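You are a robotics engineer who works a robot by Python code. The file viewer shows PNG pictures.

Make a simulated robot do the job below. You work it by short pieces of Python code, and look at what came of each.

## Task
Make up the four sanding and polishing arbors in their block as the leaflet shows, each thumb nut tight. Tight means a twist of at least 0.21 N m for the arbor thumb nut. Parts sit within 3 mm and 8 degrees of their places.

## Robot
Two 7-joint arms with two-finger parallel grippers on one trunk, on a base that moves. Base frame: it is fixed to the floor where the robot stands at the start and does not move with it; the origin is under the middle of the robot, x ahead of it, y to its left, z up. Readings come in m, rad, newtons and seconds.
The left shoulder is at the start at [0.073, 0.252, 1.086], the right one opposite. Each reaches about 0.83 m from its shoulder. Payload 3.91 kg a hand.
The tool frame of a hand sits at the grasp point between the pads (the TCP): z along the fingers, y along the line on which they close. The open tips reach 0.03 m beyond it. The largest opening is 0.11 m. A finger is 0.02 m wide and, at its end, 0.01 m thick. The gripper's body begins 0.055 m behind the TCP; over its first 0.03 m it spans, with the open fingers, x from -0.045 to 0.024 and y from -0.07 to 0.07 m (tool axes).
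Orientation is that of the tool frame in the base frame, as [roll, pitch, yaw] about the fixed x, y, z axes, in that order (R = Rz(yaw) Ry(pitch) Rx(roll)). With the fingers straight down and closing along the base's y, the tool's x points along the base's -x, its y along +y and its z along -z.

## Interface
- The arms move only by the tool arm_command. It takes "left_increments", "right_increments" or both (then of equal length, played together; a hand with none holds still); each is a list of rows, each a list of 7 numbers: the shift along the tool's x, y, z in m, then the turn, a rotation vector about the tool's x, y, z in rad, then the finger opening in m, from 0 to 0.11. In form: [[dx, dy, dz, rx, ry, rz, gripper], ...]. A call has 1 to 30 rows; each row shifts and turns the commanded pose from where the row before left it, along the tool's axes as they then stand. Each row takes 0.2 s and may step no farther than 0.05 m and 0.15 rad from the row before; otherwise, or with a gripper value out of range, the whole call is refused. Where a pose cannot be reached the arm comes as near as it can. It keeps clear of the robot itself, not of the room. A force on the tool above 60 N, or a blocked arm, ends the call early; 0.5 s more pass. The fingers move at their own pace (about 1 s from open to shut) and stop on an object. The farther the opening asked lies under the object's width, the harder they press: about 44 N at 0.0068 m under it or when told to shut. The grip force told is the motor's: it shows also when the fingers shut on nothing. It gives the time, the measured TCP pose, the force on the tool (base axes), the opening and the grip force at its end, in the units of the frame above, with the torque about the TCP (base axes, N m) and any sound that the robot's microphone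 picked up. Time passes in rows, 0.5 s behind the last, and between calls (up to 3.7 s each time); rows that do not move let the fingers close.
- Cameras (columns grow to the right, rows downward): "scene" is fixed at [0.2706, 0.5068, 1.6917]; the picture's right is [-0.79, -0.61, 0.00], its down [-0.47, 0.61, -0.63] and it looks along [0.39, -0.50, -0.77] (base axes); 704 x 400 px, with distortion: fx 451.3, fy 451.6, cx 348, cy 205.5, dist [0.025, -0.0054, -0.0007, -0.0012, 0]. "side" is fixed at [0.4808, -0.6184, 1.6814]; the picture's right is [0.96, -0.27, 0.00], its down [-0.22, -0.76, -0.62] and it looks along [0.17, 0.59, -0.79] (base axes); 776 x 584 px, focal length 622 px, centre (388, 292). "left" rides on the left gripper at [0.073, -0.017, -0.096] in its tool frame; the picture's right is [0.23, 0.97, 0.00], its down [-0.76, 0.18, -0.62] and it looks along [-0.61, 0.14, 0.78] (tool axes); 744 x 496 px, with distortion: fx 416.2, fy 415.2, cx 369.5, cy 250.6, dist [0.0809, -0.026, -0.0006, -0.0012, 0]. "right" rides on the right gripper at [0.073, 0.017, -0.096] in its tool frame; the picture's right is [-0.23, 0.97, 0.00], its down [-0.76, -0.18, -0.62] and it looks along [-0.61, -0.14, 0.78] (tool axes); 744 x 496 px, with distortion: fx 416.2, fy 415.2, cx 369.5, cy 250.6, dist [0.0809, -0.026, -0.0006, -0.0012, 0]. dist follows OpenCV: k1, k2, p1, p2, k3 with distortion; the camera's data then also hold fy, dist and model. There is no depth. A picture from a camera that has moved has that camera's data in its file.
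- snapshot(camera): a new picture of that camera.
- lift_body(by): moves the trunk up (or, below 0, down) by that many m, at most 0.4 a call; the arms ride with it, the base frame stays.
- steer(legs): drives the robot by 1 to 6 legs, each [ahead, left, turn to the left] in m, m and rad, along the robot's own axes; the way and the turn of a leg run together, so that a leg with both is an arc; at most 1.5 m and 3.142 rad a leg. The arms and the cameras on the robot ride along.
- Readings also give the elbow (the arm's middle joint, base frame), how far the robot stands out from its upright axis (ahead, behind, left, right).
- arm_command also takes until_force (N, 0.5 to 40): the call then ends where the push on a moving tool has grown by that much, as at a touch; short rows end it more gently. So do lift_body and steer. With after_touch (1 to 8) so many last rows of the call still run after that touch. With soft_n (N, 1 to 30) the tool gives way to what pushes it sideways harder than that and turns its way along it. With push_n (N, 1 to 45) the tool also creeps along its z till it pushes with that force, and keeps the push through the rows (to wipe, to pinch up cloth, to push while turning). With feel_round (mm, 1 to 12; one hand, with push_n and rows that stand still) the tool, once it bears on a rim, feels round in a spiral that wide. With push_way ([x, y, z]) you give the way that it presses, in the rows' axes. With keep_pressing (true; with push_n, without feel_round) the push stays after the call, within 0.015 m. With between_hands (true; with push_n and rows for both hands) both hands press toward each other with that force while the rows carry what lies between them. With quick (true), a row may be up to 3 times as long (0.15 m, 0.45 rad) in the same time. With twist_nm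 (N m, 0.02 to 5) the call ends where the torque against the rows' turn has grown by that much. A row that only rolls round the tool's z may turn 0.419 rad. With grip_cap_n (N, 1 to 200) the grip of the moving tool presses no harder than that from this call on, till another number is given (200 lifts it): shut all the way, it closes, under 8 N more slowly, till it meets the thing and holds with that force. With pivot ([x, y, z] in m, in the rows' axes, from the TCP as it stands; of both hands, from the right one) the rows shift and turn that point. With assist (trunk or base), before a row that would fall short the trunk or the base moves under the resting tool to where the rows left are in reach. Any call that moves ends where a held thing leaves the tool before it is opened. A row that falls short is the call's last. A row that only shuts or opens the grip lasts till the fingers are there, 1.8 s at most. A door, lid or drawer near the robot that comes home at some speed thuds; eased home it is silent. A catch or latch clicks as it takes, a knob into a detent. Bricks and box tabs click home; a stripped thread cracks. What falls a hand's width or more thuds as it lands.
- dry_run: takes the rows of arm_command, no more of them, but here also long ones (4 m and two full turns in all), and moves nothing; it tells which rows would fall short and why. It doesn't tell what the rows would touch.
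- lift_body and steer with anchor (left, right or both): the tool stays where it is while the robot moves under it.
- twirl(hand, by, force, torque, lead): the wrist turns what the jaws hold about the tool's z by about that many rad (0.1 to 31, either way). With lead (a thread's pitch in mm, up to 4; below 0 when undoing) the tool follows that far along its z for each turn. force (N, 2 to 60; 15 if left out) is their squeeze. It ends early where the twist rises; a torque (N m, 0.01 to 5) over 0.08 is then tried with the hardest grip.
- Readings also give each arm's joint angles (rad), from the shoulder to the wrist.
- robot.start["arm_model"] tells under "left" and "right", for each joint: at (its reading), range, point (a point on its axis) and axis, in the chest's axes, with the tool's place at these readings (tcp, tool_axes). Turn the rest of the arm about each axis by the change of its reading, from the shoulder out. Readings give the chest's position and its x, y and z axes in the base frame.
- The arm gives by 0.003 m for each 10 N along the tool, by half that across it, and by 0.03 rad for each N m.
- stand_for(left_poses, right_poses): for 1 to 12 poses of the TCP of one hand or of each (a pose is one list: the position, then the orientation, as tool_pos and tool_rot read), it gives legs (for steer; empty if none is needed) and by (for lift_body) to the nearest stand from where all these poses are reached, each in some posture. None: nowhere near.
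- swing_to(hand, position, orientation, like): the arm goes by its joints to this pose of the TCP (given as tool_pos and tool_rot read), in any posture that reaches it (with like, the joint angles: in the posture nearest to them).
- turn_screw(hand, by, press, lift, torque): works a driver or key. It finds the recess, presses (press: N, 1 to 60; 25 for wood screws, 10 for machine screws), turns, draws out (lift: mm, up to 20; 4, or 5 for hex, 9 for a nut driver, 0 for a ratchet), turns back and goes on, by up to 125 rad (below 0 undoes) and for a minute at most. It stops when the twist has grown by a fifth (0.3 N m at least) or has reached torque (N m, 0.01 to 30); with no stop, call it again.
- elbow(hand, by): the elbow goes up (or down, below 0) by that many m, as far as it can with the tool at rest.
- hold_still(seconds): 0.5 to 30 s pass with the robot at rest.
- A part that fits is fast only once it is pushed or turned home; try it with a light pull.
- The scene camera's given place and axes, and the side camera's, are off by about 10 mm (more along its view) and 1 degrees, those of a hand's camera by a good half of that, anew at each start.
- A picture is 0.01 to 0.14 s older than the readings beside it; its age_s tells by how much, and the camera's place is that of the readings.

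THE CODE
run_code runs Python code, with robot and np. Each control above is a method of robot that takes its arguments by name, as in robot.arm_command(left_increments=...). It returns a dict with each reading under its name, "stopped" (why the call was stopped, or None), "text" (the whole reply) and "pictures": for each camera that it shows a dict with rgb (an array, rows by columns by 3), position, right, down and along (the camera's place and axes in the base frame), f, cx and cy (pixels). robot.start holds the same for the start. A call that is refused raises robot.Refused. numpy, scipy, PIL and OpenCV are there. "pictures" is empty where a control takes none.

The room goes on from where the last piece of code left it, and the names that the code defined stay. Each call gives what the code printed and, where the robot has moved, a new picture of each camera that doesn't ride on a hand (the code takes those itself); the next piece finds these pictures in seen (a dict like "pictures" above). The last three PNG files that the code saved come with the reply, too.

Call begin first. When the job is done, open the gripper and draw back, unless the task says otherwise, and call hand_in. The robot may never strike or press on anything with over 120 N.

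Request:
begin()

```text
The code runs in /workdir/runs/start0.
time_s: 0.0
left_tool_pos: [0.3216, 0.1736, 1.1312]
left_tool_rot: [-3.139, 0.002, -3.141]
left_wrist_force: [-0.1, 0.9, 0.7]
left_torque: [0.01, 0.0, 0.03]
left_grip_width: 0.1098
left_finger_force: 0.0
left_joint angles: [2.403, 0.707, -1.035, 2.176, 2.224, -1.991, 1.677]
left_elbow: [0.3288, 0.4476, 1.179]
right_tool_pos: [0.4042, -0.152, 1.1091]
right_tool_rot: [-3.141, -0.001, -3.141]
right_wrist_force: [0.3, -0.3, 0.0]
right_torque: [0.03, -0.04, -0.01]
right_grip_width: 0.1101
right_finger_force: 0.0
right_joint angles: [2.314, 0.614, -1.124, 1.963, -1.166, 2.011, -1.662]
right_elbow: [0.3523, -0.4229, 1.1565]
trunk travel left (down, up): [-0.35, 0.164]
robot x, y, heading: [0.0025, 0.0015, -0.001]
stands out: [0.454, 0.306, 0.524, 0.495]
chest position: [0.0563, -0.0006, 1.0959]
chest axes: [[0.8595, 0.0, -0.5112], [0.0, 1.0, 0.0], [0.5112, 0.0, 0.8595]]
at 0 s; pictures: scene, side
```

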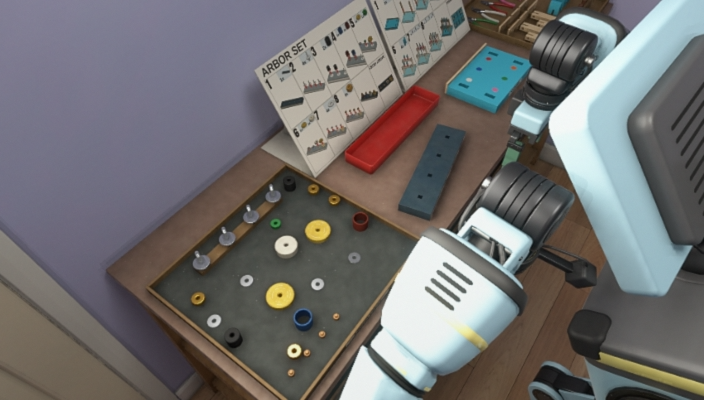

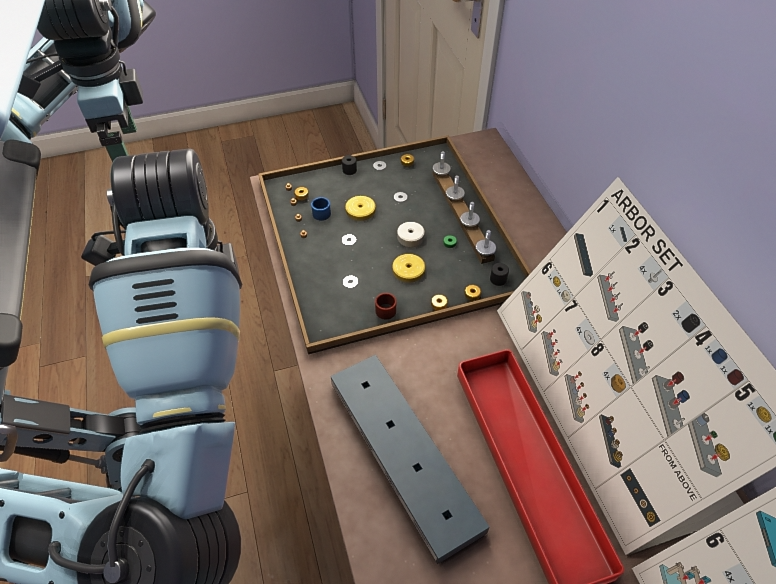

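```python
import numpy as np, cv2, os
from PIL import Image
print(robot.start.keys())
print(robot.start['text'] if 'text' in robot.start else '')
print(robot.start['arm_model'])
for k,v in robot.start['pictures'].items():
    print(k, {a:b for a,b in v.items() if a!='rgb'}, v['rgb'].shape)
r=robot.snapshot(camera='left'); print(r['text']); 
pl=r['pictures']['left']; print({a:b for a,b in pl.items() if a!='rgb'})
r=robot.snapshot(camera='right'); pr=r['pictures']['right']
Image.fromarray(pl['rgb']).save('l.png'); Image.fromarray(pr['rgb']).save('r.png')
s=robot.start['pictures']['side']['rgb']
Image.fromarray(s[160:584,480:776]).resize((296*3,424*3),Image.LANCZOS).save('s.png')
print(os.getcwd())
```

```text
dict_keys(['stopped', 'text', 'time_s', 'left_tool_pos', 'left_tool_rot', 'left_wrist_force', 'left_torque', 'left_grip_width', 'left_finger_force', 'left_joint angles', 'left_elbow', 'right_tool_pos', 'right_tool_rot', 'right_wrist_force', 'right_torque', 'right_grip_width', 'right_finger_force', 'right_joint angles', 'right_elbow', 'trunk travel left (down, up)', 'robot x, y, heading', 'stands out', 'chest position', 'chest axes', 'pictures', 'arm_model'])
time_s: 0.0
left_tool_pos: [0.3216, 0.1736, 1.1312]
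left_tool_rot: [-3.139, 0.002, -3.141]
left_wrist_force: [-0.1, 0.9, 0.7]
left_torque: [0.01, 0.0, 0.03]
left_grip_width: 0.1098
left_finger_force: 0.0
left_joint angles: [2.403, 0.707, -1.035, 2.176, 2.224, -1.991, 1.677]
left_elbow: [0.3288, 0.4476, 1.179]
right_tool_pos: [0.4042, -0.152, 1.1091]
right_tool_rot: [-3.141, -0.001, -3.141]
right_wrist_force: [0.3, -0.3, 0.0]
right_torque: [0.03, -0.04, -0.01]
right_grip_width: 0.1101
right_finger_force: 0.0
right_joint angles: [2.314, 0.614, -1.124, 1.963, -1.166, 2.011, -1.662]
right_elbow: [0.3523, -0.4229, 1.1565]
trunk travel left (down, up): [-0.35, 0.164]
robot x, y, heading: [0.0025, 0.0015, -0.001]
stands out: [0.454, 0.306, 0.524, 0.495]
chest position: [0.0563, -0.0006, 1.0959]
chest axes: [[0.8595, 0.0, -0.5112], [0.0, 1.0, 0.0], [0.5112, 0.0, 0.8595]]
{'left': {'at': [2.40419, 0.70738, -1.03446, 2.17695, 2.22303, -1.99107, 1.67779], 'range': [[-1.15192, 2.96706], [-0.40143, 2.56563], [-2.56563, 2.56563], [0.03491, 2.51327], [-2.86234, 2.86234], [-2.00713, 2.00713], [-3.00197, 3.00197]], 'point': [[0.02, 0.182, 0.0], [0.02, 0.252, 0.0], [0.071, 0.3169, 0.0562], [0.19, 0.4487, 0.2099], [0.1737, 0.3644, 0.2664], [0.1125, 0.1749, 0.3294], [0.1406, 0.1748, 0.2822]], 'axis': [[0.0, -1.0, 0.0], [-0.7402, 0.0, 0.6724], [-0.511, -0.6499, -0.5626], [0.8595, -0.3884, -0.3322], [0.2933, 0.9072, -0.3018], [-0.8544, 0.107, -0.5085], [-0.5113, 0.0014, 0.8594]], 'slides': [False, False, False, False, False, False, False], 'tcp': [0.2096, 0.1746, 0.1662], 'tool_axes': [[-0.8594, 0.0003, -0.5113], [0.001, 1.0, -0.0011], [0.5113, -0.0014, -0.8594]]}, 'right': {'at': [2.31396, 0.61453, -1.12417, 1.96297, -1.16501, 2.00992, -1.66225], 'range': [[-1.15192, 2.96706], [-0.40143, 2.56563], [-2.56563, 2.56563], [0.03491, 2.51327], [-2.86234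, 2.86234], [-2.00713, 2.00713], [-3.00197, 3.00197]], 'point': [[0.02, -0.182, 0.0], [0.02, -0.252, 0.0], [0.0801, -0.3096, 0.0552], [0.2229, -0.4218, 0.2041], [0.2263, -0.3407, 0.2672], [0.1957, -0.1524, 0.3523], [0.2238, -0.1524, 0.3051]], 'axis': [[0.0, -1.0, 0.0], [0.6766, 0.0, -0.7363], [0.6016, -0.5766, 0.5528], [-0.7936, -0.353, 0.4956], [-0.1463, 0.9013, 0.4077], [-0.8559, 0.0914, -0.509], [0.5112, 0.0, -0.8595]], 'slides': [False, False, False, False, False, False, False], 'tcp': [0.2929, -0.1524, 0.189], 'tool_axes': [[-0.8595, 0.0001, -0.5112], [0.0001, 1.0, 0.0], [0.5112, 0.0, -0.8595]]}}
scene {'position': array([0.2706, 0.5068, 1.6917]), 'right': array([-0.7891, -0.6143,  0.    ]), 'down': array([-0.4746,  0.6097, -0.6348]), 'along': array([ 0.3899, -0.5009, -0.7727]), 'f': 451.3, 'cx': 348.0, 'cy': 205.5, 'fy': 451.6, 'dist': array([ 0.025 , -0.0054, -0.0007, -0.0012,  0.    ]), 'model': 'radial', 'age_s': 0.091} (400, 704, 3)
right {'position': array([ 0.3321, -0.1343,  1.2045]), 'right': array([ 2.254e-01,  9.742e-01, -1.000e-04]), 'down': array([ 0.7621, -0.1763,  0.6231]), 'along': array([ 0.607 , -0.1405, -0.7822]), 'f': 416.2, 'cx': 369.5, 'cy': 250.6, 'fy': 415.2, 'dist': array([ 0.0809, -0.026 , -0.0006, -0.0012,  0.    ]), 'model': 'radial', 'age_s': 0.027} (496, 744, 3)
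left {'position': array([0.2492, 0.1572, 1.2277]), 'right': array([-2.269e-01,  9.739e-01, -1.000e-04]), 'down': array([0.7617, 0.1776, 0.6231]), 'along': array([ 0.6069,  0.1413, -0.7821]), 'f': 416.2, 'cx': 369.5, 'cy': 250.6, 'fy': 415.2, 'dist': array([ 0.0809, -0.026 , -0.0006, -0.0012,  0.    ]), 'model': 'radial', 'age_s': 0.03} (496, 744, 3)
side {'position': array([ 0.4808, -0.6184,  1.6814]), 'right': array([ 0.9618, -0.2736,  0.    ]), 'down': array([-0.2154, -0.7572, -0.6166]), 'along': array([ 0.1687,  0.5931, -0.7872]), 'f': 622.5, 'cx': 388.0, 'cy': 292.0, 'age_s': 0.068} (584, 776, 3)
taken
{'position': array([0.2492, 0.1572, 1.2277]), 'right': array([-2.269e-01,  9.739e-01, -1.000e-04]), 'down': array([0.7617, 0.1776, 0.6231]), 'along': array([ 0.6069,  0.1413, -0.7821]), 'f': 416.2, 'cx': 369.5, 'cy': 250.6, 'fy': 415.2, 'dist': array([ 0.0809, -0.026 , -0.0006, -0.0012,  0.    ]), 'model': 'radial', 'age_s': 0.03}
/workdir/runs/start0
at 0 s; pictures: l.png, r.png, s.png
```

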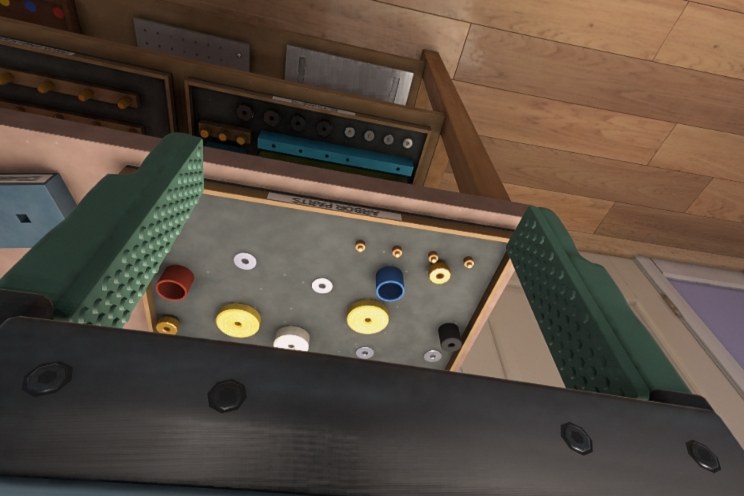

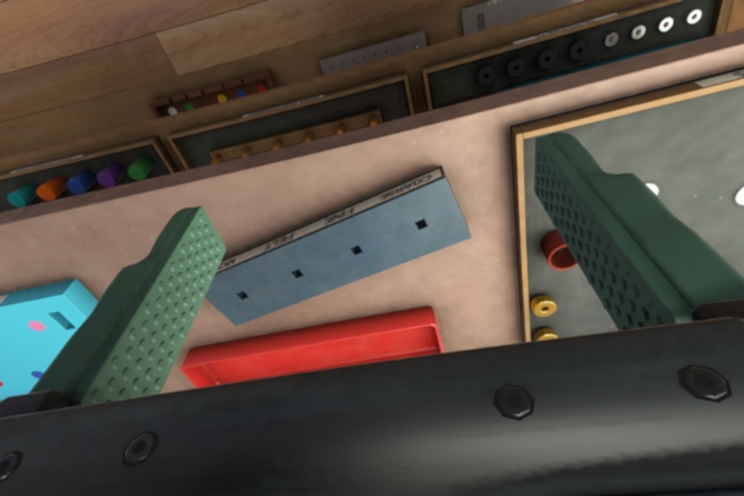

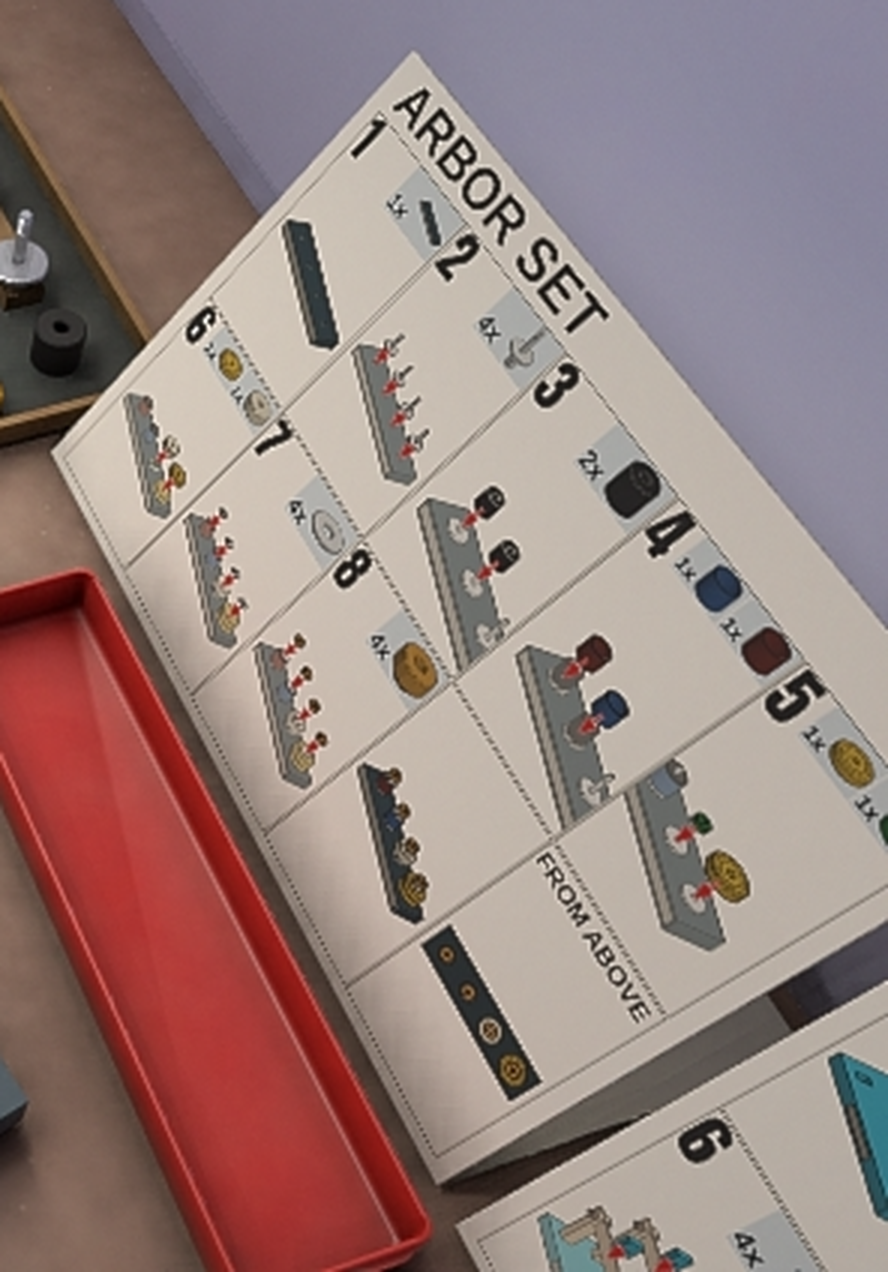

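```python
from scipy.spatial.transform import Rotation as Rot
import json, math
np.set_printoptions(precision=4, suppress=True, linewidth=150)
def camK(p):
    K=np.array([[p['f'],0,p['cx']],[0,p.get('fy',p['f']),p['cy']],[0,0,1.]])
    d=np.array(p.get('dist',np.zeros(5)),float)
    return K,d
def camR(p):
    R=np.array([p['right'],p['down'],p['along']],float)
    u,s,vt=np.linalg.svd(R); return u@vt
def ray(p,u,v):
    K,d=camK(p)
    x=cv2.undistortPointsIter(np.array([[[u,v]]],float),K,d,None,None,(3,50,1e-9))[0,0]
    w=camR(p).T@np.array([x[0],x[1],1.]); return np.array(p['position'],float), w/np.linalg.norm(w)
def onz(p,u,v,z):
    o,w=ray(p,u,v); return o+w*(z-o[2])/w[2]
def proj(p,X):
    X=np.atleast_2d(np.array(X,float)); K,d=camK(p)
    Xc=(X-np.array(p['position']))@camR(p).T
    uv,_=cv2.projectPoints(Xc,np.zeros(3),np.zeros(3),K,d); return uv[:,0,:]
def tri(obs):
    A=np.zeros((3,3));b=np.zeros(3);rs=[]
    for p,u,v in obs:
        o,w=ray(p,u,v); M=np.eye(3)-np.outer(w,w); A+=M;b+=M@o; rs.append((o,M))
    X=np.linalg.solve(A,b); return X,[round(float(np.linalg.norm(M@(X-o))),4) for o,M in rs]
P0=robot.start['pictures']; sc,sd,L0,R0=P0['scene'],P0['side'],pl,pr
print('hole1',tri([(sc,448,138),(sd,447,515),(R0,242,295)]))
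print('hole2',tri([(sc,439,156),(sd,417,467),(R0,297,273)]))
print('hole3',tri([(sc,430,176),(sd,390,424),(R0,356,250)]))
print('hole4',tri([(sc,420,196),(sd,365,384),(R0,421,224)]))
print('washer',tri([(sc,354,258),(sd,350,282),(L0,245,261)]))
print('washer',tri([(sc,318,284),(sd,349,240),(L0,322,285)]))
print('washer',tri([(sc,246,281),(sd,401,197),(L0,365,353)]))
print('washer',tri([(sc,214,321),(sd,379,165),(L0,432,356)]))
print('leaflet TL',tri([(sc,255,69),(sd,618,177)]))
print('leaflet BL',tri([(sc,314,177),(sd,497,311)]))
print('leaflet BR',tri([(sc,404,92),(sd,626,555)]))
print('arbor',tri([(sc,201,262),(sd,442,168)]), tri([(sc,273,196),(sd,486,246)]))
```

```text
hole1 (array([ 0.6274, -0.3707,  0.8605]), [0.0134, 0.0069, 0.0168])
hole2 (array([ 0.6093, -0.2968,  0.8612]), [0.0116, 0.0077, 0.0158])
hole3 (array([ 0.5909, -0.2239,  0.8615]), [0.01, 0.0087, 0.0147])
hole4 (array([ 0.5725, -0.1515,  0.8643]), [0.0079, 0.0092, 0.0136])
washer (array([0.6045, 0.0702, 0.8298]), [0.0099, 0.0057, 0.0133])
washer (array([0.6253, 0.1693, 0.8293]), [0.0089, 0.0063, 0.0125])
washer (array([0.7533, 0.2568, 0.8265]), [0.0069, 0.0061, 0.0113])
washer (array([0.7364, 0.3597, 0.8272]), [0.0048, 0.0054, 0.0089])
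leaflet TL (array([ 0.9775, -0.0644,  1.0945]), [0.004, 0.004])
leaflet BL (array([ 0.8294, -0.0696,  0.835 ]), [0.0014, 0.0014])
leaflet BR (array([ 0.8304, -0.486 ,  0.8575]), [0.0006, 0.0006])
arbor (array([0.8506, 0.2837, 0.8493]), [0.0002, 0.0002]) (array([0.8538, 0.0545, 0.8577]), [0.0002, 0.0002])
at 0 s; pictures: none, as the robot has not moved
```

```python
S=dict(robot.start)
LOG=[]
def upd(r):
    for k,v in r.items():
        if k not in('pictures','text'): S[k]=v
    return r
def pose(h):
    return np.array(S[h+'_tool_pos'],float), Rot.from_euler('xyz',S[h+'_tool_rot']).as_matrix()
RD=np.array([[-1,0,0],[0,1,0],[0,0,-1.]])
def Rz(a): return Rot.from_euler('z',a,degrees=True).as_matrix()
def Ry(a): return Rot.from_euler('y',a,degrees=True).as_matrix()
def Rx(a): return Rot.from_euler('x',a,degrees=True).as_matrix()
def Rd(yaw=0,pitch=0):
    # fingers down, pitched forward (away from camera side) by pitch, then yawed
    return Rz(yaw)@Ry(-pitch)@RD
G={'left':0.11,'right':0.11}
def mkrows(p0,R0,p1,R1,g,step=0.04,astep=0.13,nmin=1):
    rv=Rot.from_matrix(R0.T@R1).as_rotvec(); d=np.array(p1)-p0
    n=int(max(nmin,math.ceil(np.linalg.norm(d)/step),math.ceil(np.linalg.norm(rv)/astep)))
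    rows=[];R=R0.copy()
    for i in range(n):
        rows.append([float(x) for x in list(R.T@d/n)+list(rv/n)+[g]])
        R=R@Rot.from_rotvec(rv/n).as_matrix()
    return rows
def brief(h,r=None):
    p,R=pose(h)
    print(h,'pos',p,'rot',np.round(S[h+'_tool_rot'],3),'F',S[h+'_wrist_force'],'T',S[h+'_torque'],'w',S[h+'_grip_width'],'gf',S[h+'_finger_force'],'stop',S.get('stopped'))
def cmd(h,rows,**kw):
    r=upd(robot.arm_command(**{h+'_increments':rows},**kw)); G[h]=rows[-1][6]
    LOG.append(r['text'])
    extra=[l for l in r['text'].split('\n') if not l.startswith(('time_s','left_','right_','trunk travel','robot x','stands out','chest '))]
    if extra: print('  >>',' | '.join(extra))
    return r
def dry(h,p1,R1):
    p0,R0=pose(h); rows=mkrows(p0,R0,p1,R1,G[h],0.05,0.15)[:30]
    return robot.dry_run(**{h+'_increments':rows})['text']
def goto(h,p1,R1=None,g=None,step=0.04,astep=0.13,quiet=False,**kw):
    p0,R0=pose(h)
    if R1 is None: R1=R0
    if g is None: g=G[h]
    rows=mkrows(p0,R0,p1,R1,g,step,astep)
    for i in range(0,len(rows),30):
        r=cmd(h,rows[i:i+30],**kw)
        if r['stopped']: break
    if not quiet: brief(h)
    return r
def snap(c):
    return robot.snapshot(camera=c)['pictures'][c]
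def save(p,name,rot=False,box=None,scale=1):
    im=Image.fromarray(p['rgb'] if isinstance(p,dict) else p)
    if box: im=im.crop(box)
    if scale!=1: im=im.resize((int(im.width*scale),int(im.height*scale)),Image.LANCZOS)
    if rot: im=im.rotate(180)
    im.save(name)
print(dry('right',[0.72,-0.25,1.10],Rd(0,30)))
print(dry('right',[0.59,-0.25,0.9],Rd(0,0)))
print(dry('left',[0.85,0.28,0.87],Rd(0,0)))
print(dry('left',[0.62,-0.37,0.9],Rd(0,0)))
print(dry('right',[0.85,0.28,0.87],Rd(0,0)))
```

```text
every row is in reach
every row is in reach
left hand would fall short: row 10, 11, 12 (row 10: the arm is stretched; short by 0.052 m and 0.0 rad; no clear posture reaches the last pose from here; it does with the base 0.2 m ahead and 0.0 to the left; with assist the robot looks for a place from which the rows are in reach)
left hand would fall short: row 7, 8, 9, 10, 11, 12, 13, 14 (row 7: the arm would meet the other arm; short by 0.044 m and 0.0 rad; no clear posture reaches the last pose from here; it does with the base 0.212 m ahead and -0.212 to the left and the trunk moved by 0.15; with assist the robot looks for a place from which the rows are in reach)
right hand would fall short: row 7, 8, 9, 10, 11, 12, 13, 14 (row 7: the arm would meet the robot's body; short by 0.019 m and 0.0 rad; no clear posture reaches the last pose from here; it does with the base 0.318 m ahead and 0.318 to the left; with assist the robot looks for a place from which the rows are in reach)
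at 0 s; pictures: scene, side
```

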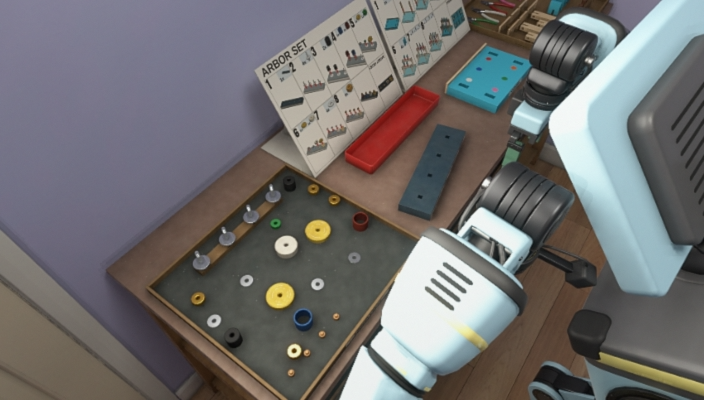

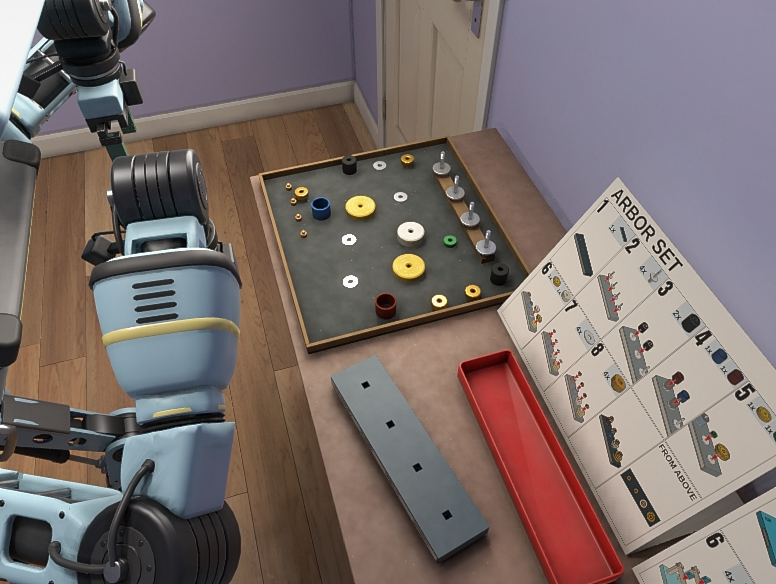

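```python
goto('right',[0.72,-0.22,1.12],Rd(0,35))
p=snap('right'); save(p,'a.png',rot=True,scale=1.5); V1=p
print(S['right_joint angles'])
```

```text
>> right joints allow a turn about the tool's z of: [5.585, -0.524]
right pos [ 0.7202 -0.2223  1.1209] rot [-3.139  0.607 -3.14 ] F [0.1, 0.3, 0.8] T [0.01, -0.03, 0.02] w 0.1101 gf 0.1 stop None
[2.409, 0.489, -1.487, 1.134, -1.792, 1.403, -2.492]
at 2 s; pictures: scene, side, a.png
```

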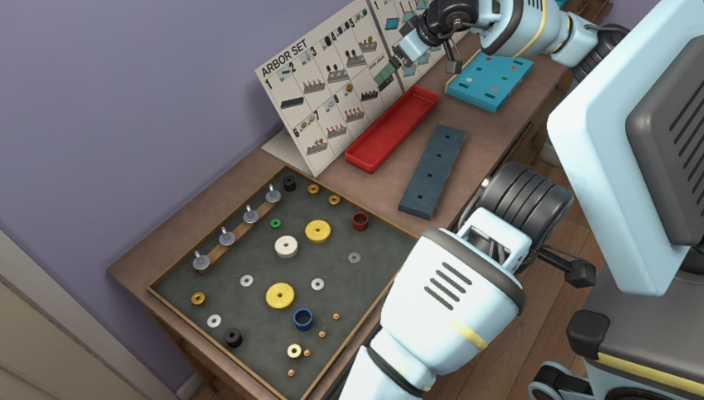

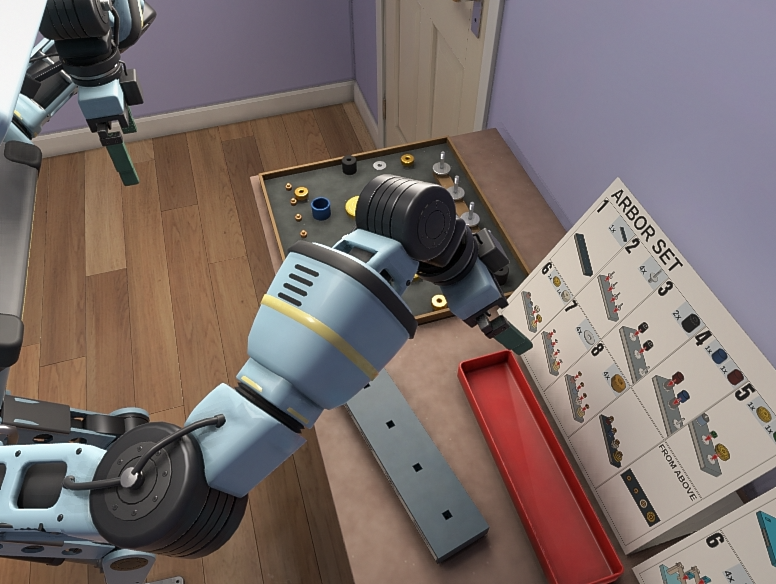

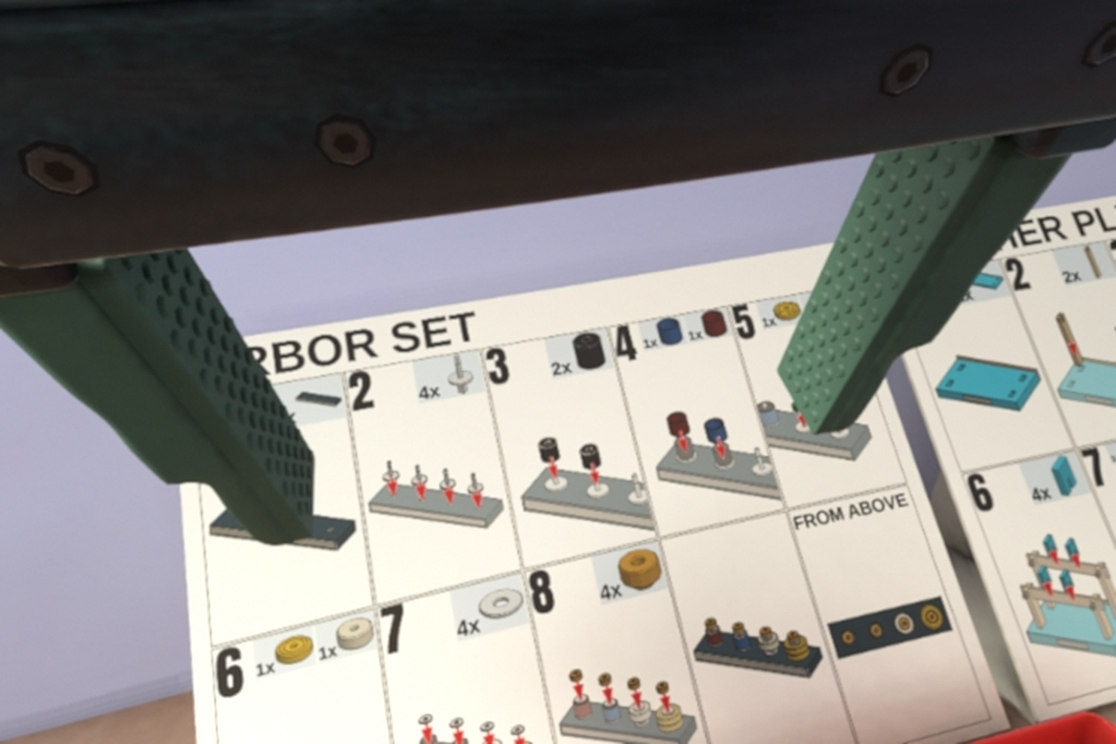

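```python
def cam_in_tool(h,p):
    t,R=pose(h)
    return R.T@(np.array(p['position'])-t), R.T@camR(p).T   # cam pos in tool, cam axes (cols) in tool
CT={'right':cam_in_tool('right',V1),'left':cam_in_tool('left',pl)}
print(CT)
def view_pose(h,X,R,dist,u=370,v=190):
    c,Rc=CT[h]
    d=np.array([(u-369.5)/416,(v-250.6)/416,1]); d/=np.linalg.norm(d)
    w=R@Rc@d
    return np.array(X)-w*dist-R@c
nL=np.array([-0.87,0,0.495]); PL=np.array([0.83,0,0.835]); upL=np.array([0.495,0,0.87])
def leafpt(y,s): return PL+upL*s+np.array([0,y,0])
R=Rd(13,35)
for y,s in[(-0.39,0.19),(-0.2,0.19),(-0.17,0.07),(-0.39,0.07)]:
    t=view_pose('right',leafpt(y,s),R,0.23); print(t,nL@(t-PL))
```

```text
{'right': (array([ 0.0724,  0.0182, -0.0951]), array([[-0.2247, -0.7625, -0.6067],
       [ 0.9744, -0.175 , -0.1409],
       [ 0.0012, -0.6229,  0.7823]])), 'left': (array([ 0.0723, -0.0167, -0.0967]), array([[ 0.2263, -0.7631, -0.6054],
       [ 0.974 ,  0.1755,  0.143 ],
       [-0.0028, -0.6221,  0.783 ]]))}
[ 0.8321 -0.4033  1.0619] 0.11051676419464708
[ 0.8321 -0.2133  1.0619] 0.11051676419464708
[ 0.7727 -0.1833  0.9575] 0.11051676419464707
[ 0.7727 -0.4033  0.9575] 0.11051676419464707
at 2 s; pictures: none, as the robot has not moved
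```

```python
R=Rd(13,35)
goto('right',[0.80,-0.385,1.05],R); p=snap('right'); save(p,'a.png',rot=True,box=(100,0,644,360),scale=2.2); V2=p
goto('right',[0.775,-0.385,0.975],R); p=snap('right'); save(p,'b.png',rot=True,box=(100,0,644,360),scale=2.2); V3=p
goto('right',[0.775,-0.20,0.975],R); p=snap('right'); save(p,'c.png',rot=True,box=(100,0,644,360),scale=2.2); V4=p
```

```text
>> right hand out of reach, approached as far as the arm can: row 4 (row 4: joint 7 at its end (1 is at the shoulder); short by 0.03 m and 0.035 rad) | right joints allow a turn about the tool's z of: [5.934, 0.0]
right pos [ 0.7717 -0.3284  1.0748] rot [ 3.141  0.618 -2.991] F [-0.1, 0.5, -0.5] T [-0.01, 0.03, 0.0] w 0.1101 gf 0.0 stop None
  >> right hand out of reach, approached as far as the arm can: row 1 (row 1: joint 7 at its end (1 is at the shoulder); short by 0.028 m and 0.035 rad) | right joints allow a turn about the tool's z of: [5.934, 0.0]
right pos [ 0.7718 -0.332   1.0671] rot [-3.141  0.618 -2.989] F [0.4, 0.1, 0.1] T [0.02, -0.01, 0.0] w 0.1101 gf 0.1 stop None
  >> right joints allow a turn about the tool's z of: [5.76, -0.175]
right pos [ 0.7745 -0.2001  0.9749] rot [ 3.139  0.615 -2.928] F [0.0, -0.6, -0.3] T [0.02, -0.02, -0.01] w 0.1101 gf 0.1 stop None
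at 6 s; pictures: scene, side, a.png, b.png, c.png
```

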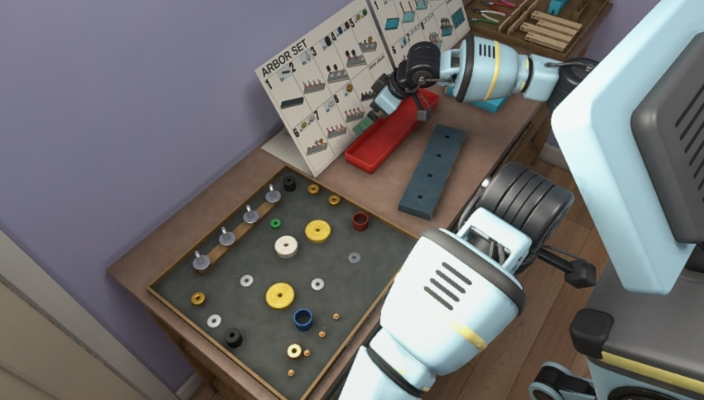

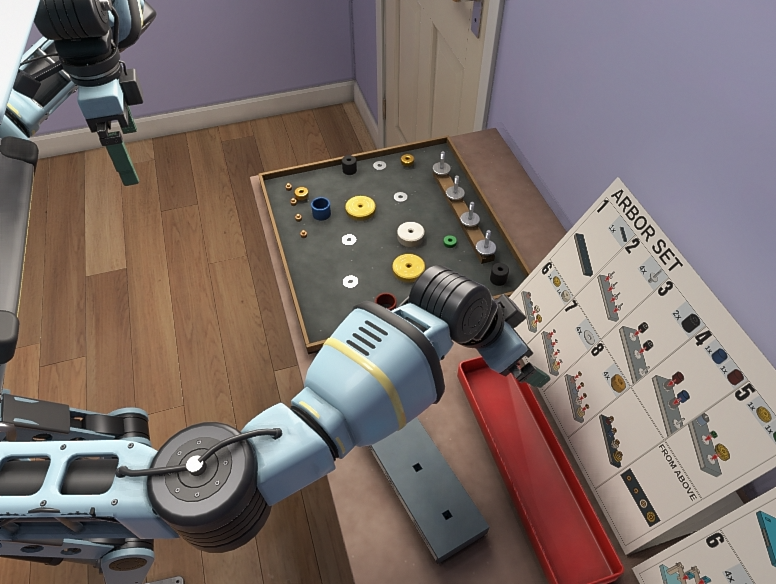

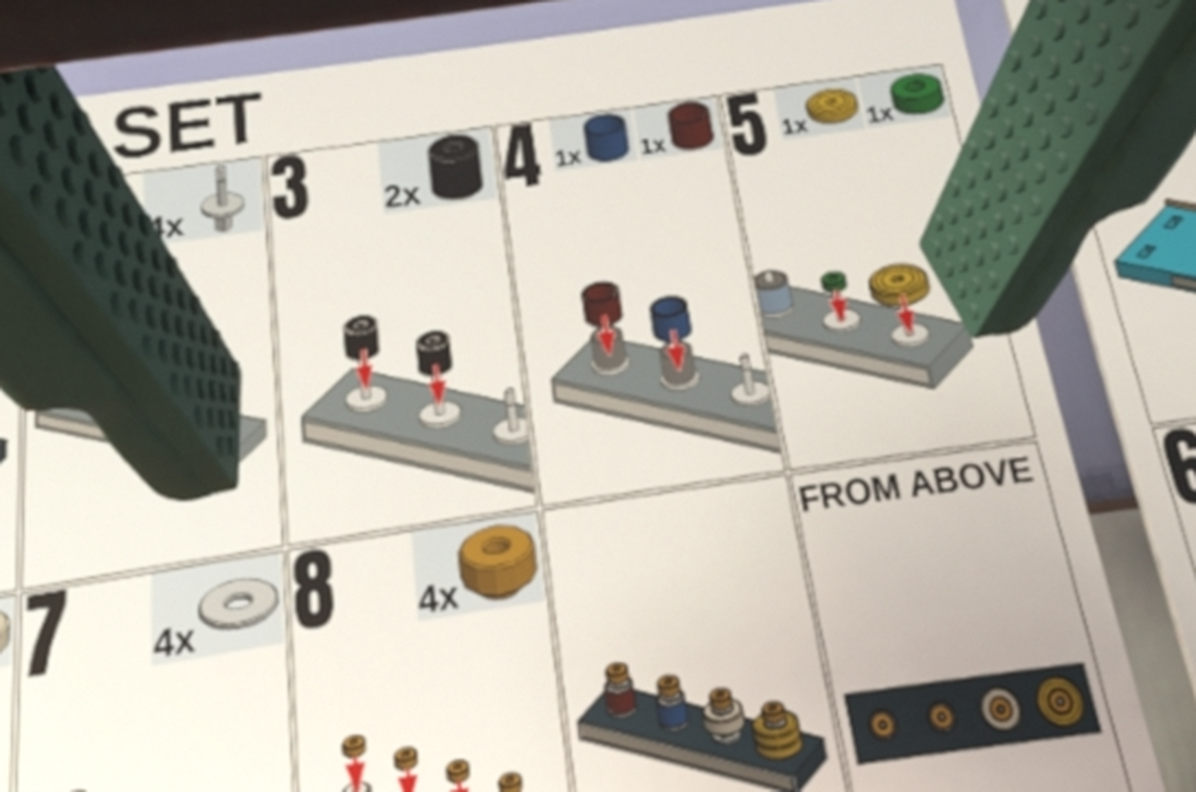

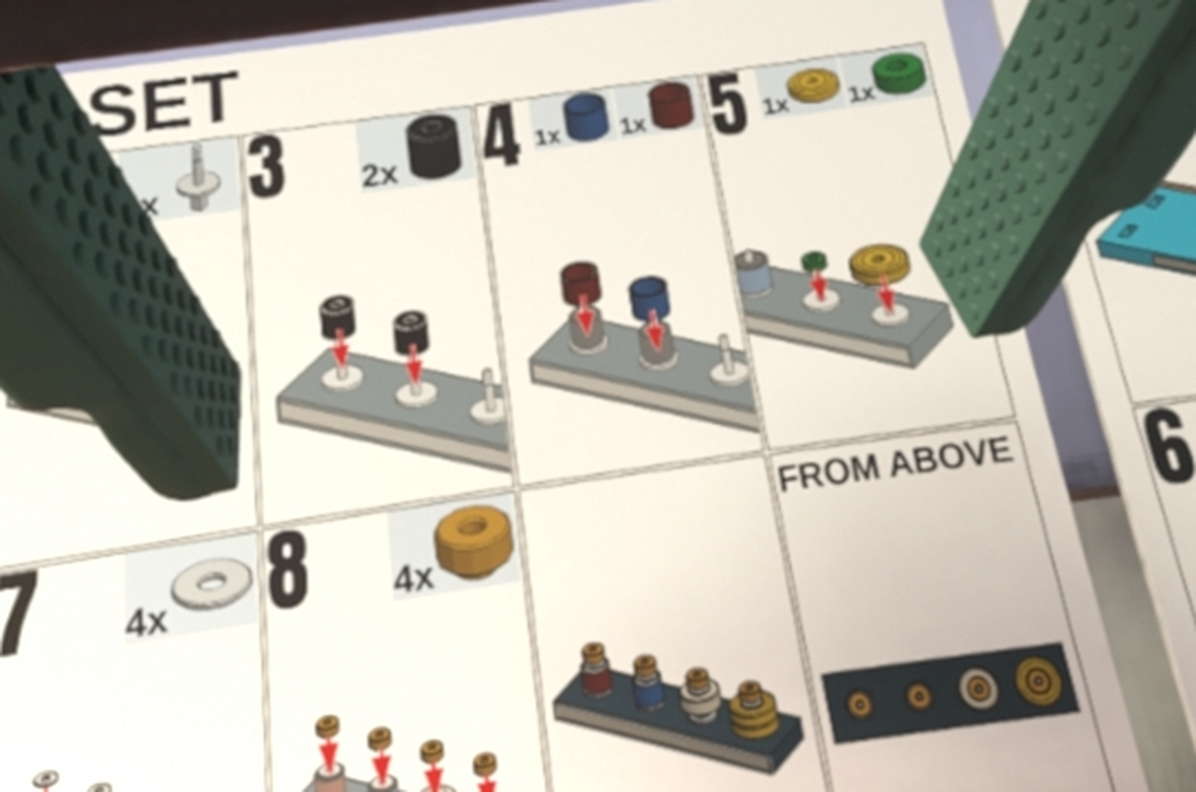

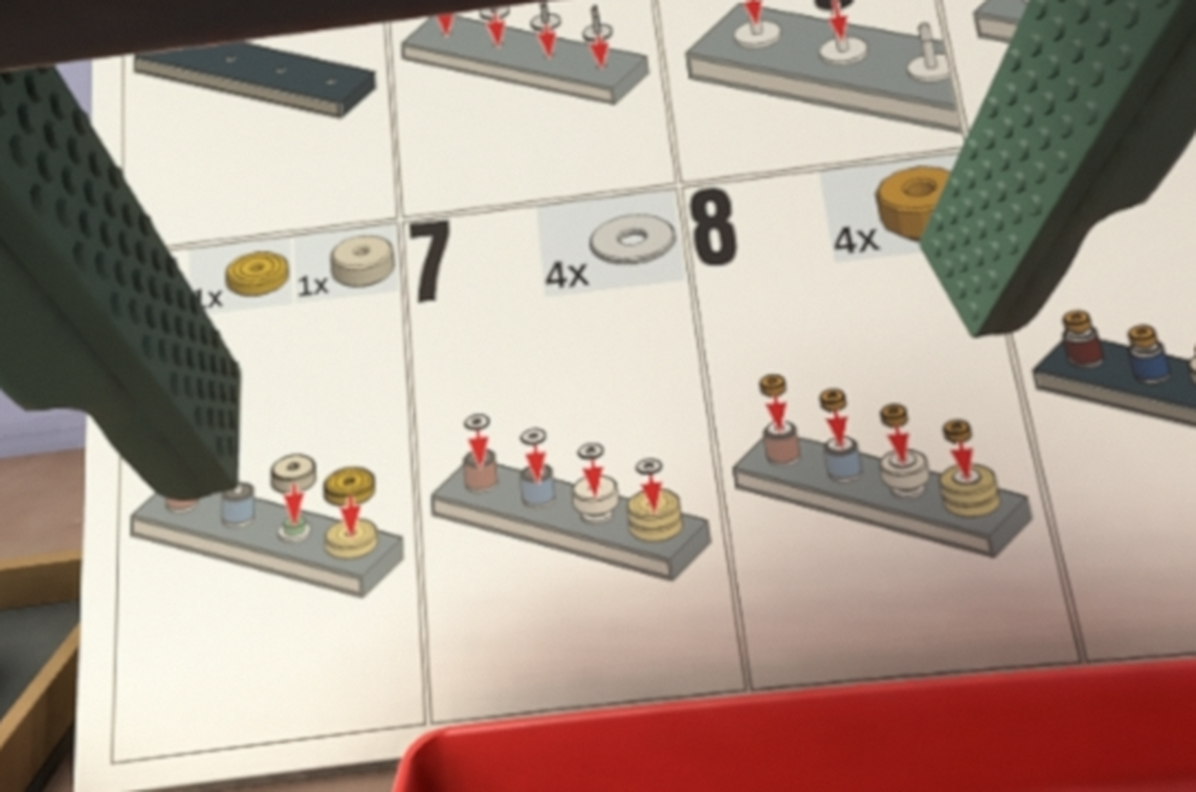

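```python
goto('right',[0.60,-0.28,1.06],Rd(0,10))
goto('right',[0.47,-0.30,1.05],Rd(0,0)); p=snap('right'); save(p,'a.png',rot=True,scale=1.5); V5=p
print(dry('left',[0.60,0.2,1.03],Rd(0,0)))
goto('left',[0.60,0.2,1.03],Rd(0,0)); p=snap('left'); save(p,'b.png',rot=True,scale=1.8); V6=p
print(S['left_joint angles'],S['stands out'])
```

```text
>> right joints allow a turn about the tool's z of: [5.411, -0.524]
right pos [ 0.6009 -0.2823  1.0596] rot [-3.142  0.173 -3.137] F [0.5, 0.3, 0.0] T [0.02, -0.03, 0.0] w 0.1101 gf 0.1 stop None
  >> right joints allow a turn about the tool's z of: [5.236, -0.698]
right pos [ 0.469  -0.2981  1.0506] rot [-3.135 -0.002 -3.137] F [-1.1, 0.2, 0.7] T [0.0, 0.02, -0.02] w 0.1101 gf 0.0 stop None
every row is in reach
  >> left joints allow a turn about the tool's z of: [3.665, -2.269]
left pos [0.5997 0.2003 1.0309] rot [ 3.138 -0.005 -3.14 ] F [0.7, 0.0, -0.7] T [-0.03, 0.02, -0.01] w 0.1098 gf 0.0 stop None
[2.374, 0.525, -1.576, 1.297, 1.756, -1.754, 0.787] [0.652, 0.307, 0.461, 0.583]
at 10 s; pictures: scene, side, a.png, b.png
```

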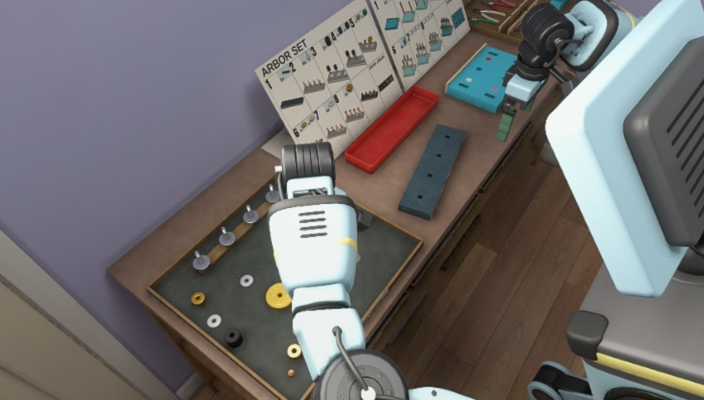

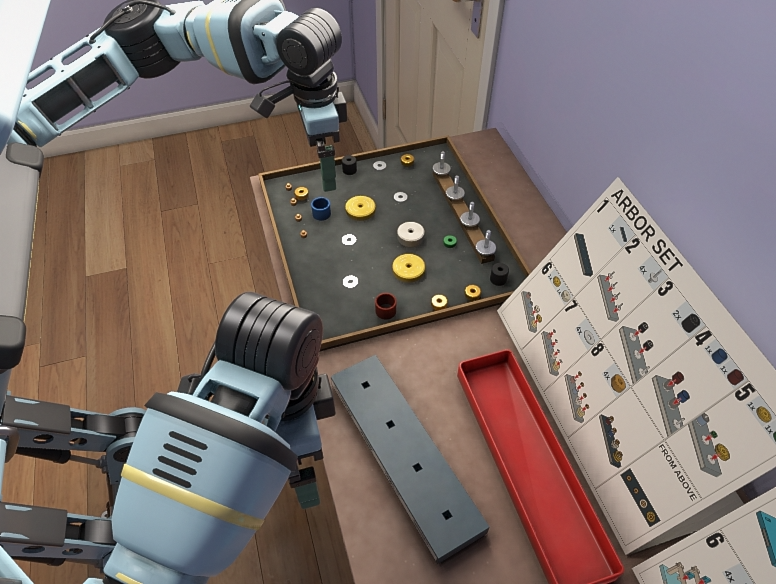

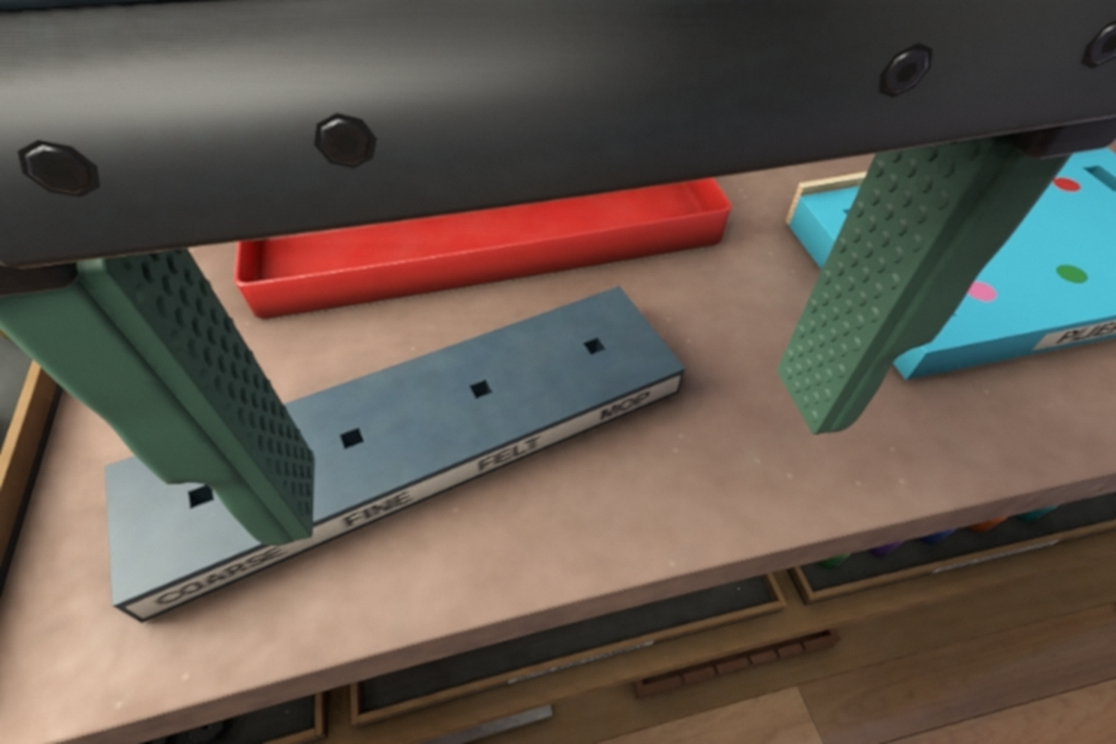

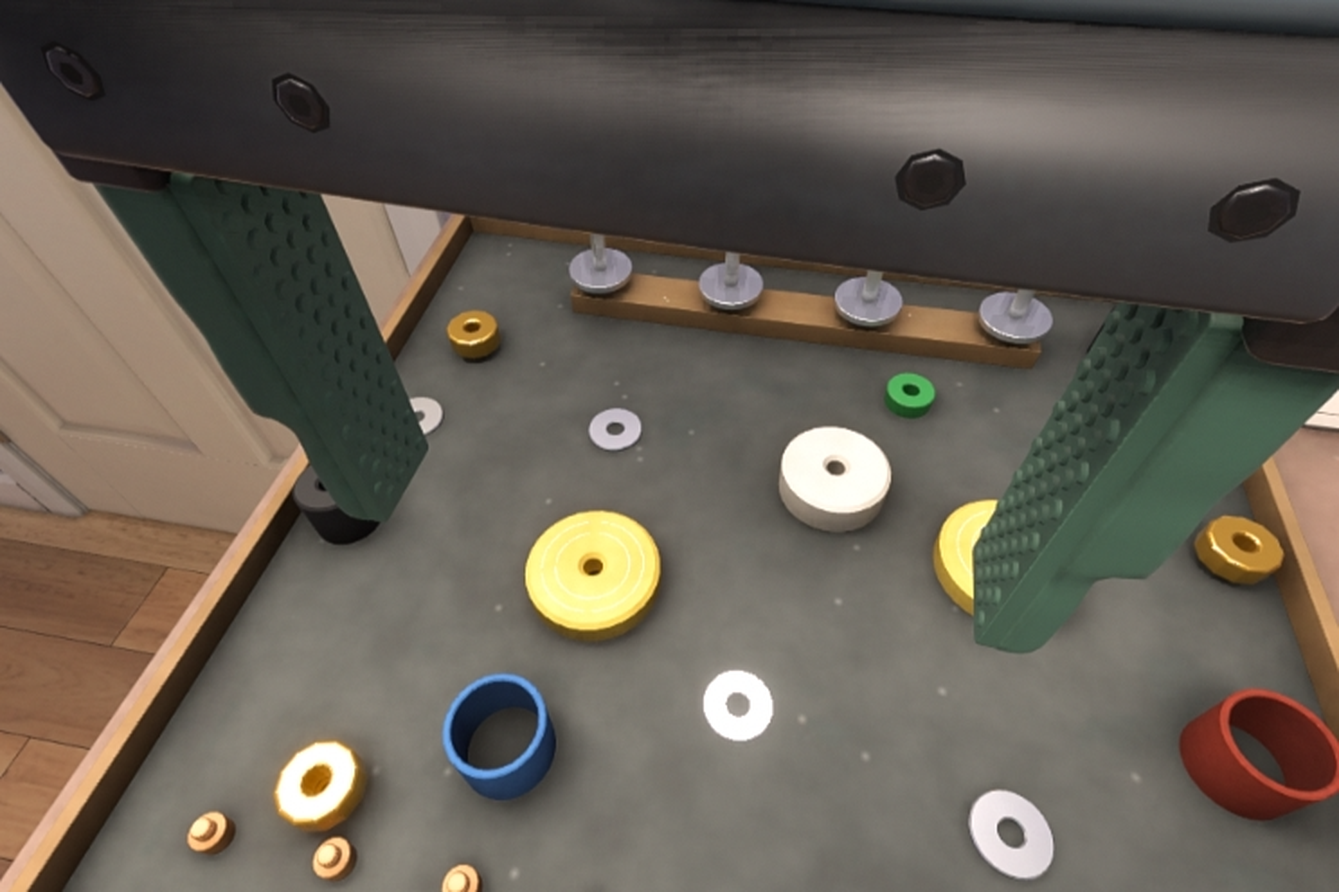

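```python
def rp(p,R): return [float(x) for x in list(p)+list(Rot.from_matrix(R).as_euler('xyz'))]
for nm,(u,v) in dict(drumA=(349,160),drumB=(500,268),nut1=(301,190),nut2=(407,158),nut3=(439,299),nut4=(472,289),red=(385,300),blue=(320,203),edge1=(251,177),edge2=(348,583)).items():
    print(nm,onz(sd,u,v,0.845 if 'edge' not in nm else 0.825))
Lp=[rp([0.85,0.285,0.87],Rd(0)),rp([0.85,0.05,0.87],Rd(0)),rp([0.85,-0.01,0.86],Rd(0)),rp([0.85,0.285,0.98],Rd(0)),rp([0.56,0.33,0.86],Rd(0)),rp([0.68,0.37,0.86],Rd(0)),rp([0.63,-0.37,0.89],Rd(14)),rp([0.63,-0.37,1.0],Rd(14)),rp([0.57,-0.15,0.89],Rd(14)),rp([0.57,-0.15,1.0],Rd(14))]
print(robot.stand_for(left_poses=Lp))
print(robot.stand_for(right_poses=Lp))
print(robot.stand_for(left_poses=Lp[:6]))
print(cam_in_tool('left',V6))
```

```text
drumA [0.6772 0.3636 0.845 ]
drumB [0.8643 0.0094 0.845 ]
nut1 [0.5656 0.3024 0.845 ]
nut2 [0.7932 0.3372 0.845 ]
nut3 [ 0.7389 -0.0263  0.845 ]
nut4 [ 0.8002 -0.0214  0.845 ]
red [ 0.6505 -0.0034  0.845 ]
blue [0.5938 0.2565 0.845 ]
edge1 [0.4768 0.3905 0.825 ]
edge2 [ 0.4857 -0.414   0.825 ]
{'stopped': None, 'text': 'legs: [[0.15, 0.0, 0.0], [0.0, 0.0, -1.047]]\nby: 0.0', 'legs': [[0.15, 0.0, 0.0], [0.0, 0.0, -1.047]], 'by': 0.0, 'pictures': {}}
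{'stopped': None, 'text': 'legs: [[0.15, 0.15, 0.0], [0.0, 0.0, 1.047]]\nby: 0.0', 'legs': [[0.15, 0.15, 0.0], [0.0, 0.0, 1.047]], 'by': 0.0, 'pictures': {}}
{'stopped': None, 'text': 'legs: [[0.15, 0.0, 0.0], [0.0, 0.0, -1.047]]\nby: 0.0', 'legs': [[0.15, 0.0, 0.0], [0.0, 0.0, -1.047]], 'by': 0.0, 'pictures': {}}
(array([ 0.0735, -0.0162, -0.0954]), array([[ 0.2253, -0.7601, -0.6096],
       [ 0.9743,  0.177 ,  0.1393],
       [ 0.002 , -0.6253,  0.7804]]))
at 10 s; pictures: scene, side
```

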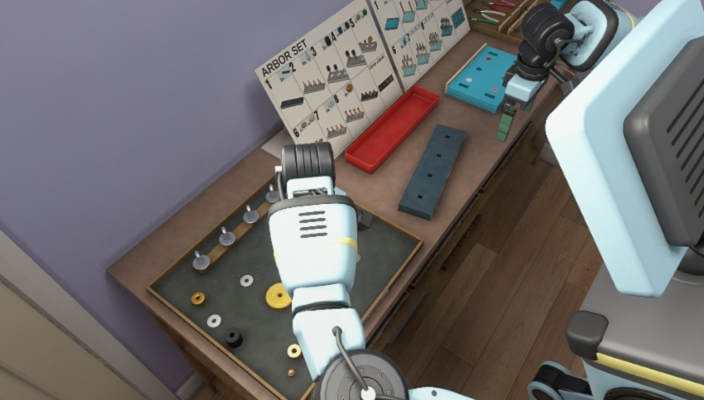

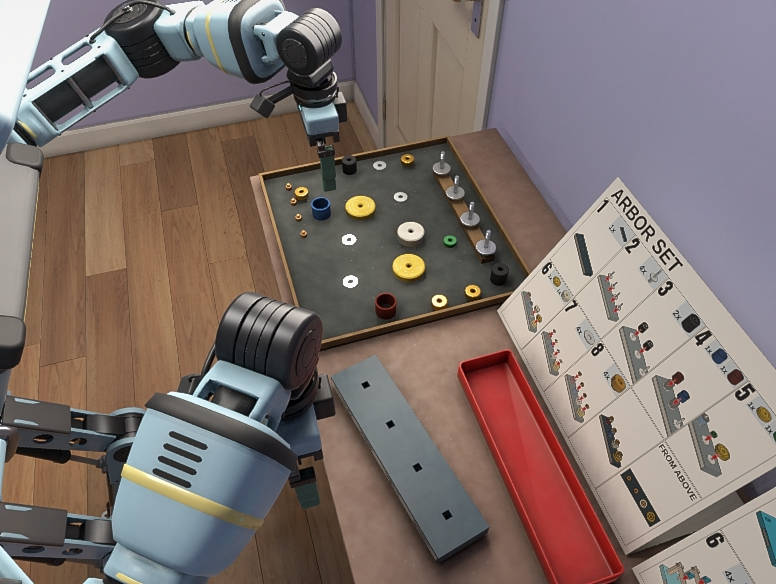

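```python
sc=seen['scene']; sd=seen['side']
save(sc,'a.png',box=(400,150,704,400),scale=4)
for z in (0.0,0.08,0.2): print(z,onz(sc,530,392,z),onz(sc,548,362,z))
for z in (0.25,0.35,0.45): print(z,onz(sc,570,335,z),onz(sc,582,310,z))
# shelf edge / legs from the first hand pictures
print('leg foot',onz(pl,430,52,0.0))
```

```text
0.0 [ 0.0715 -0.3067  0.    ] [ 0.063  -0.4513  0.    ]
0.08 [ 0.0809 -0.2683  0.08  ] [ 0.0728 -0.406   0.08  ]
0.2 [ 0.0951 -0.2106  0.2   ] [ 0.0875 -0.3381  0.2   ]
0.25 [ 0.0716 -0.4418  0.25  ] [ 0.0722 -0.556   0.25  ]
0.35 [ 0.0854 -0.376   0.35  ] [ 0.086  -0.4823  0.35  ]
0.45 [ 0.0992 -0.3102  0.45  ] [ 0.0998 -0.4086  0.45  ]
leg foot [0.4967 0.3825 0.    ]
at 10 s; pictures: a.png
```

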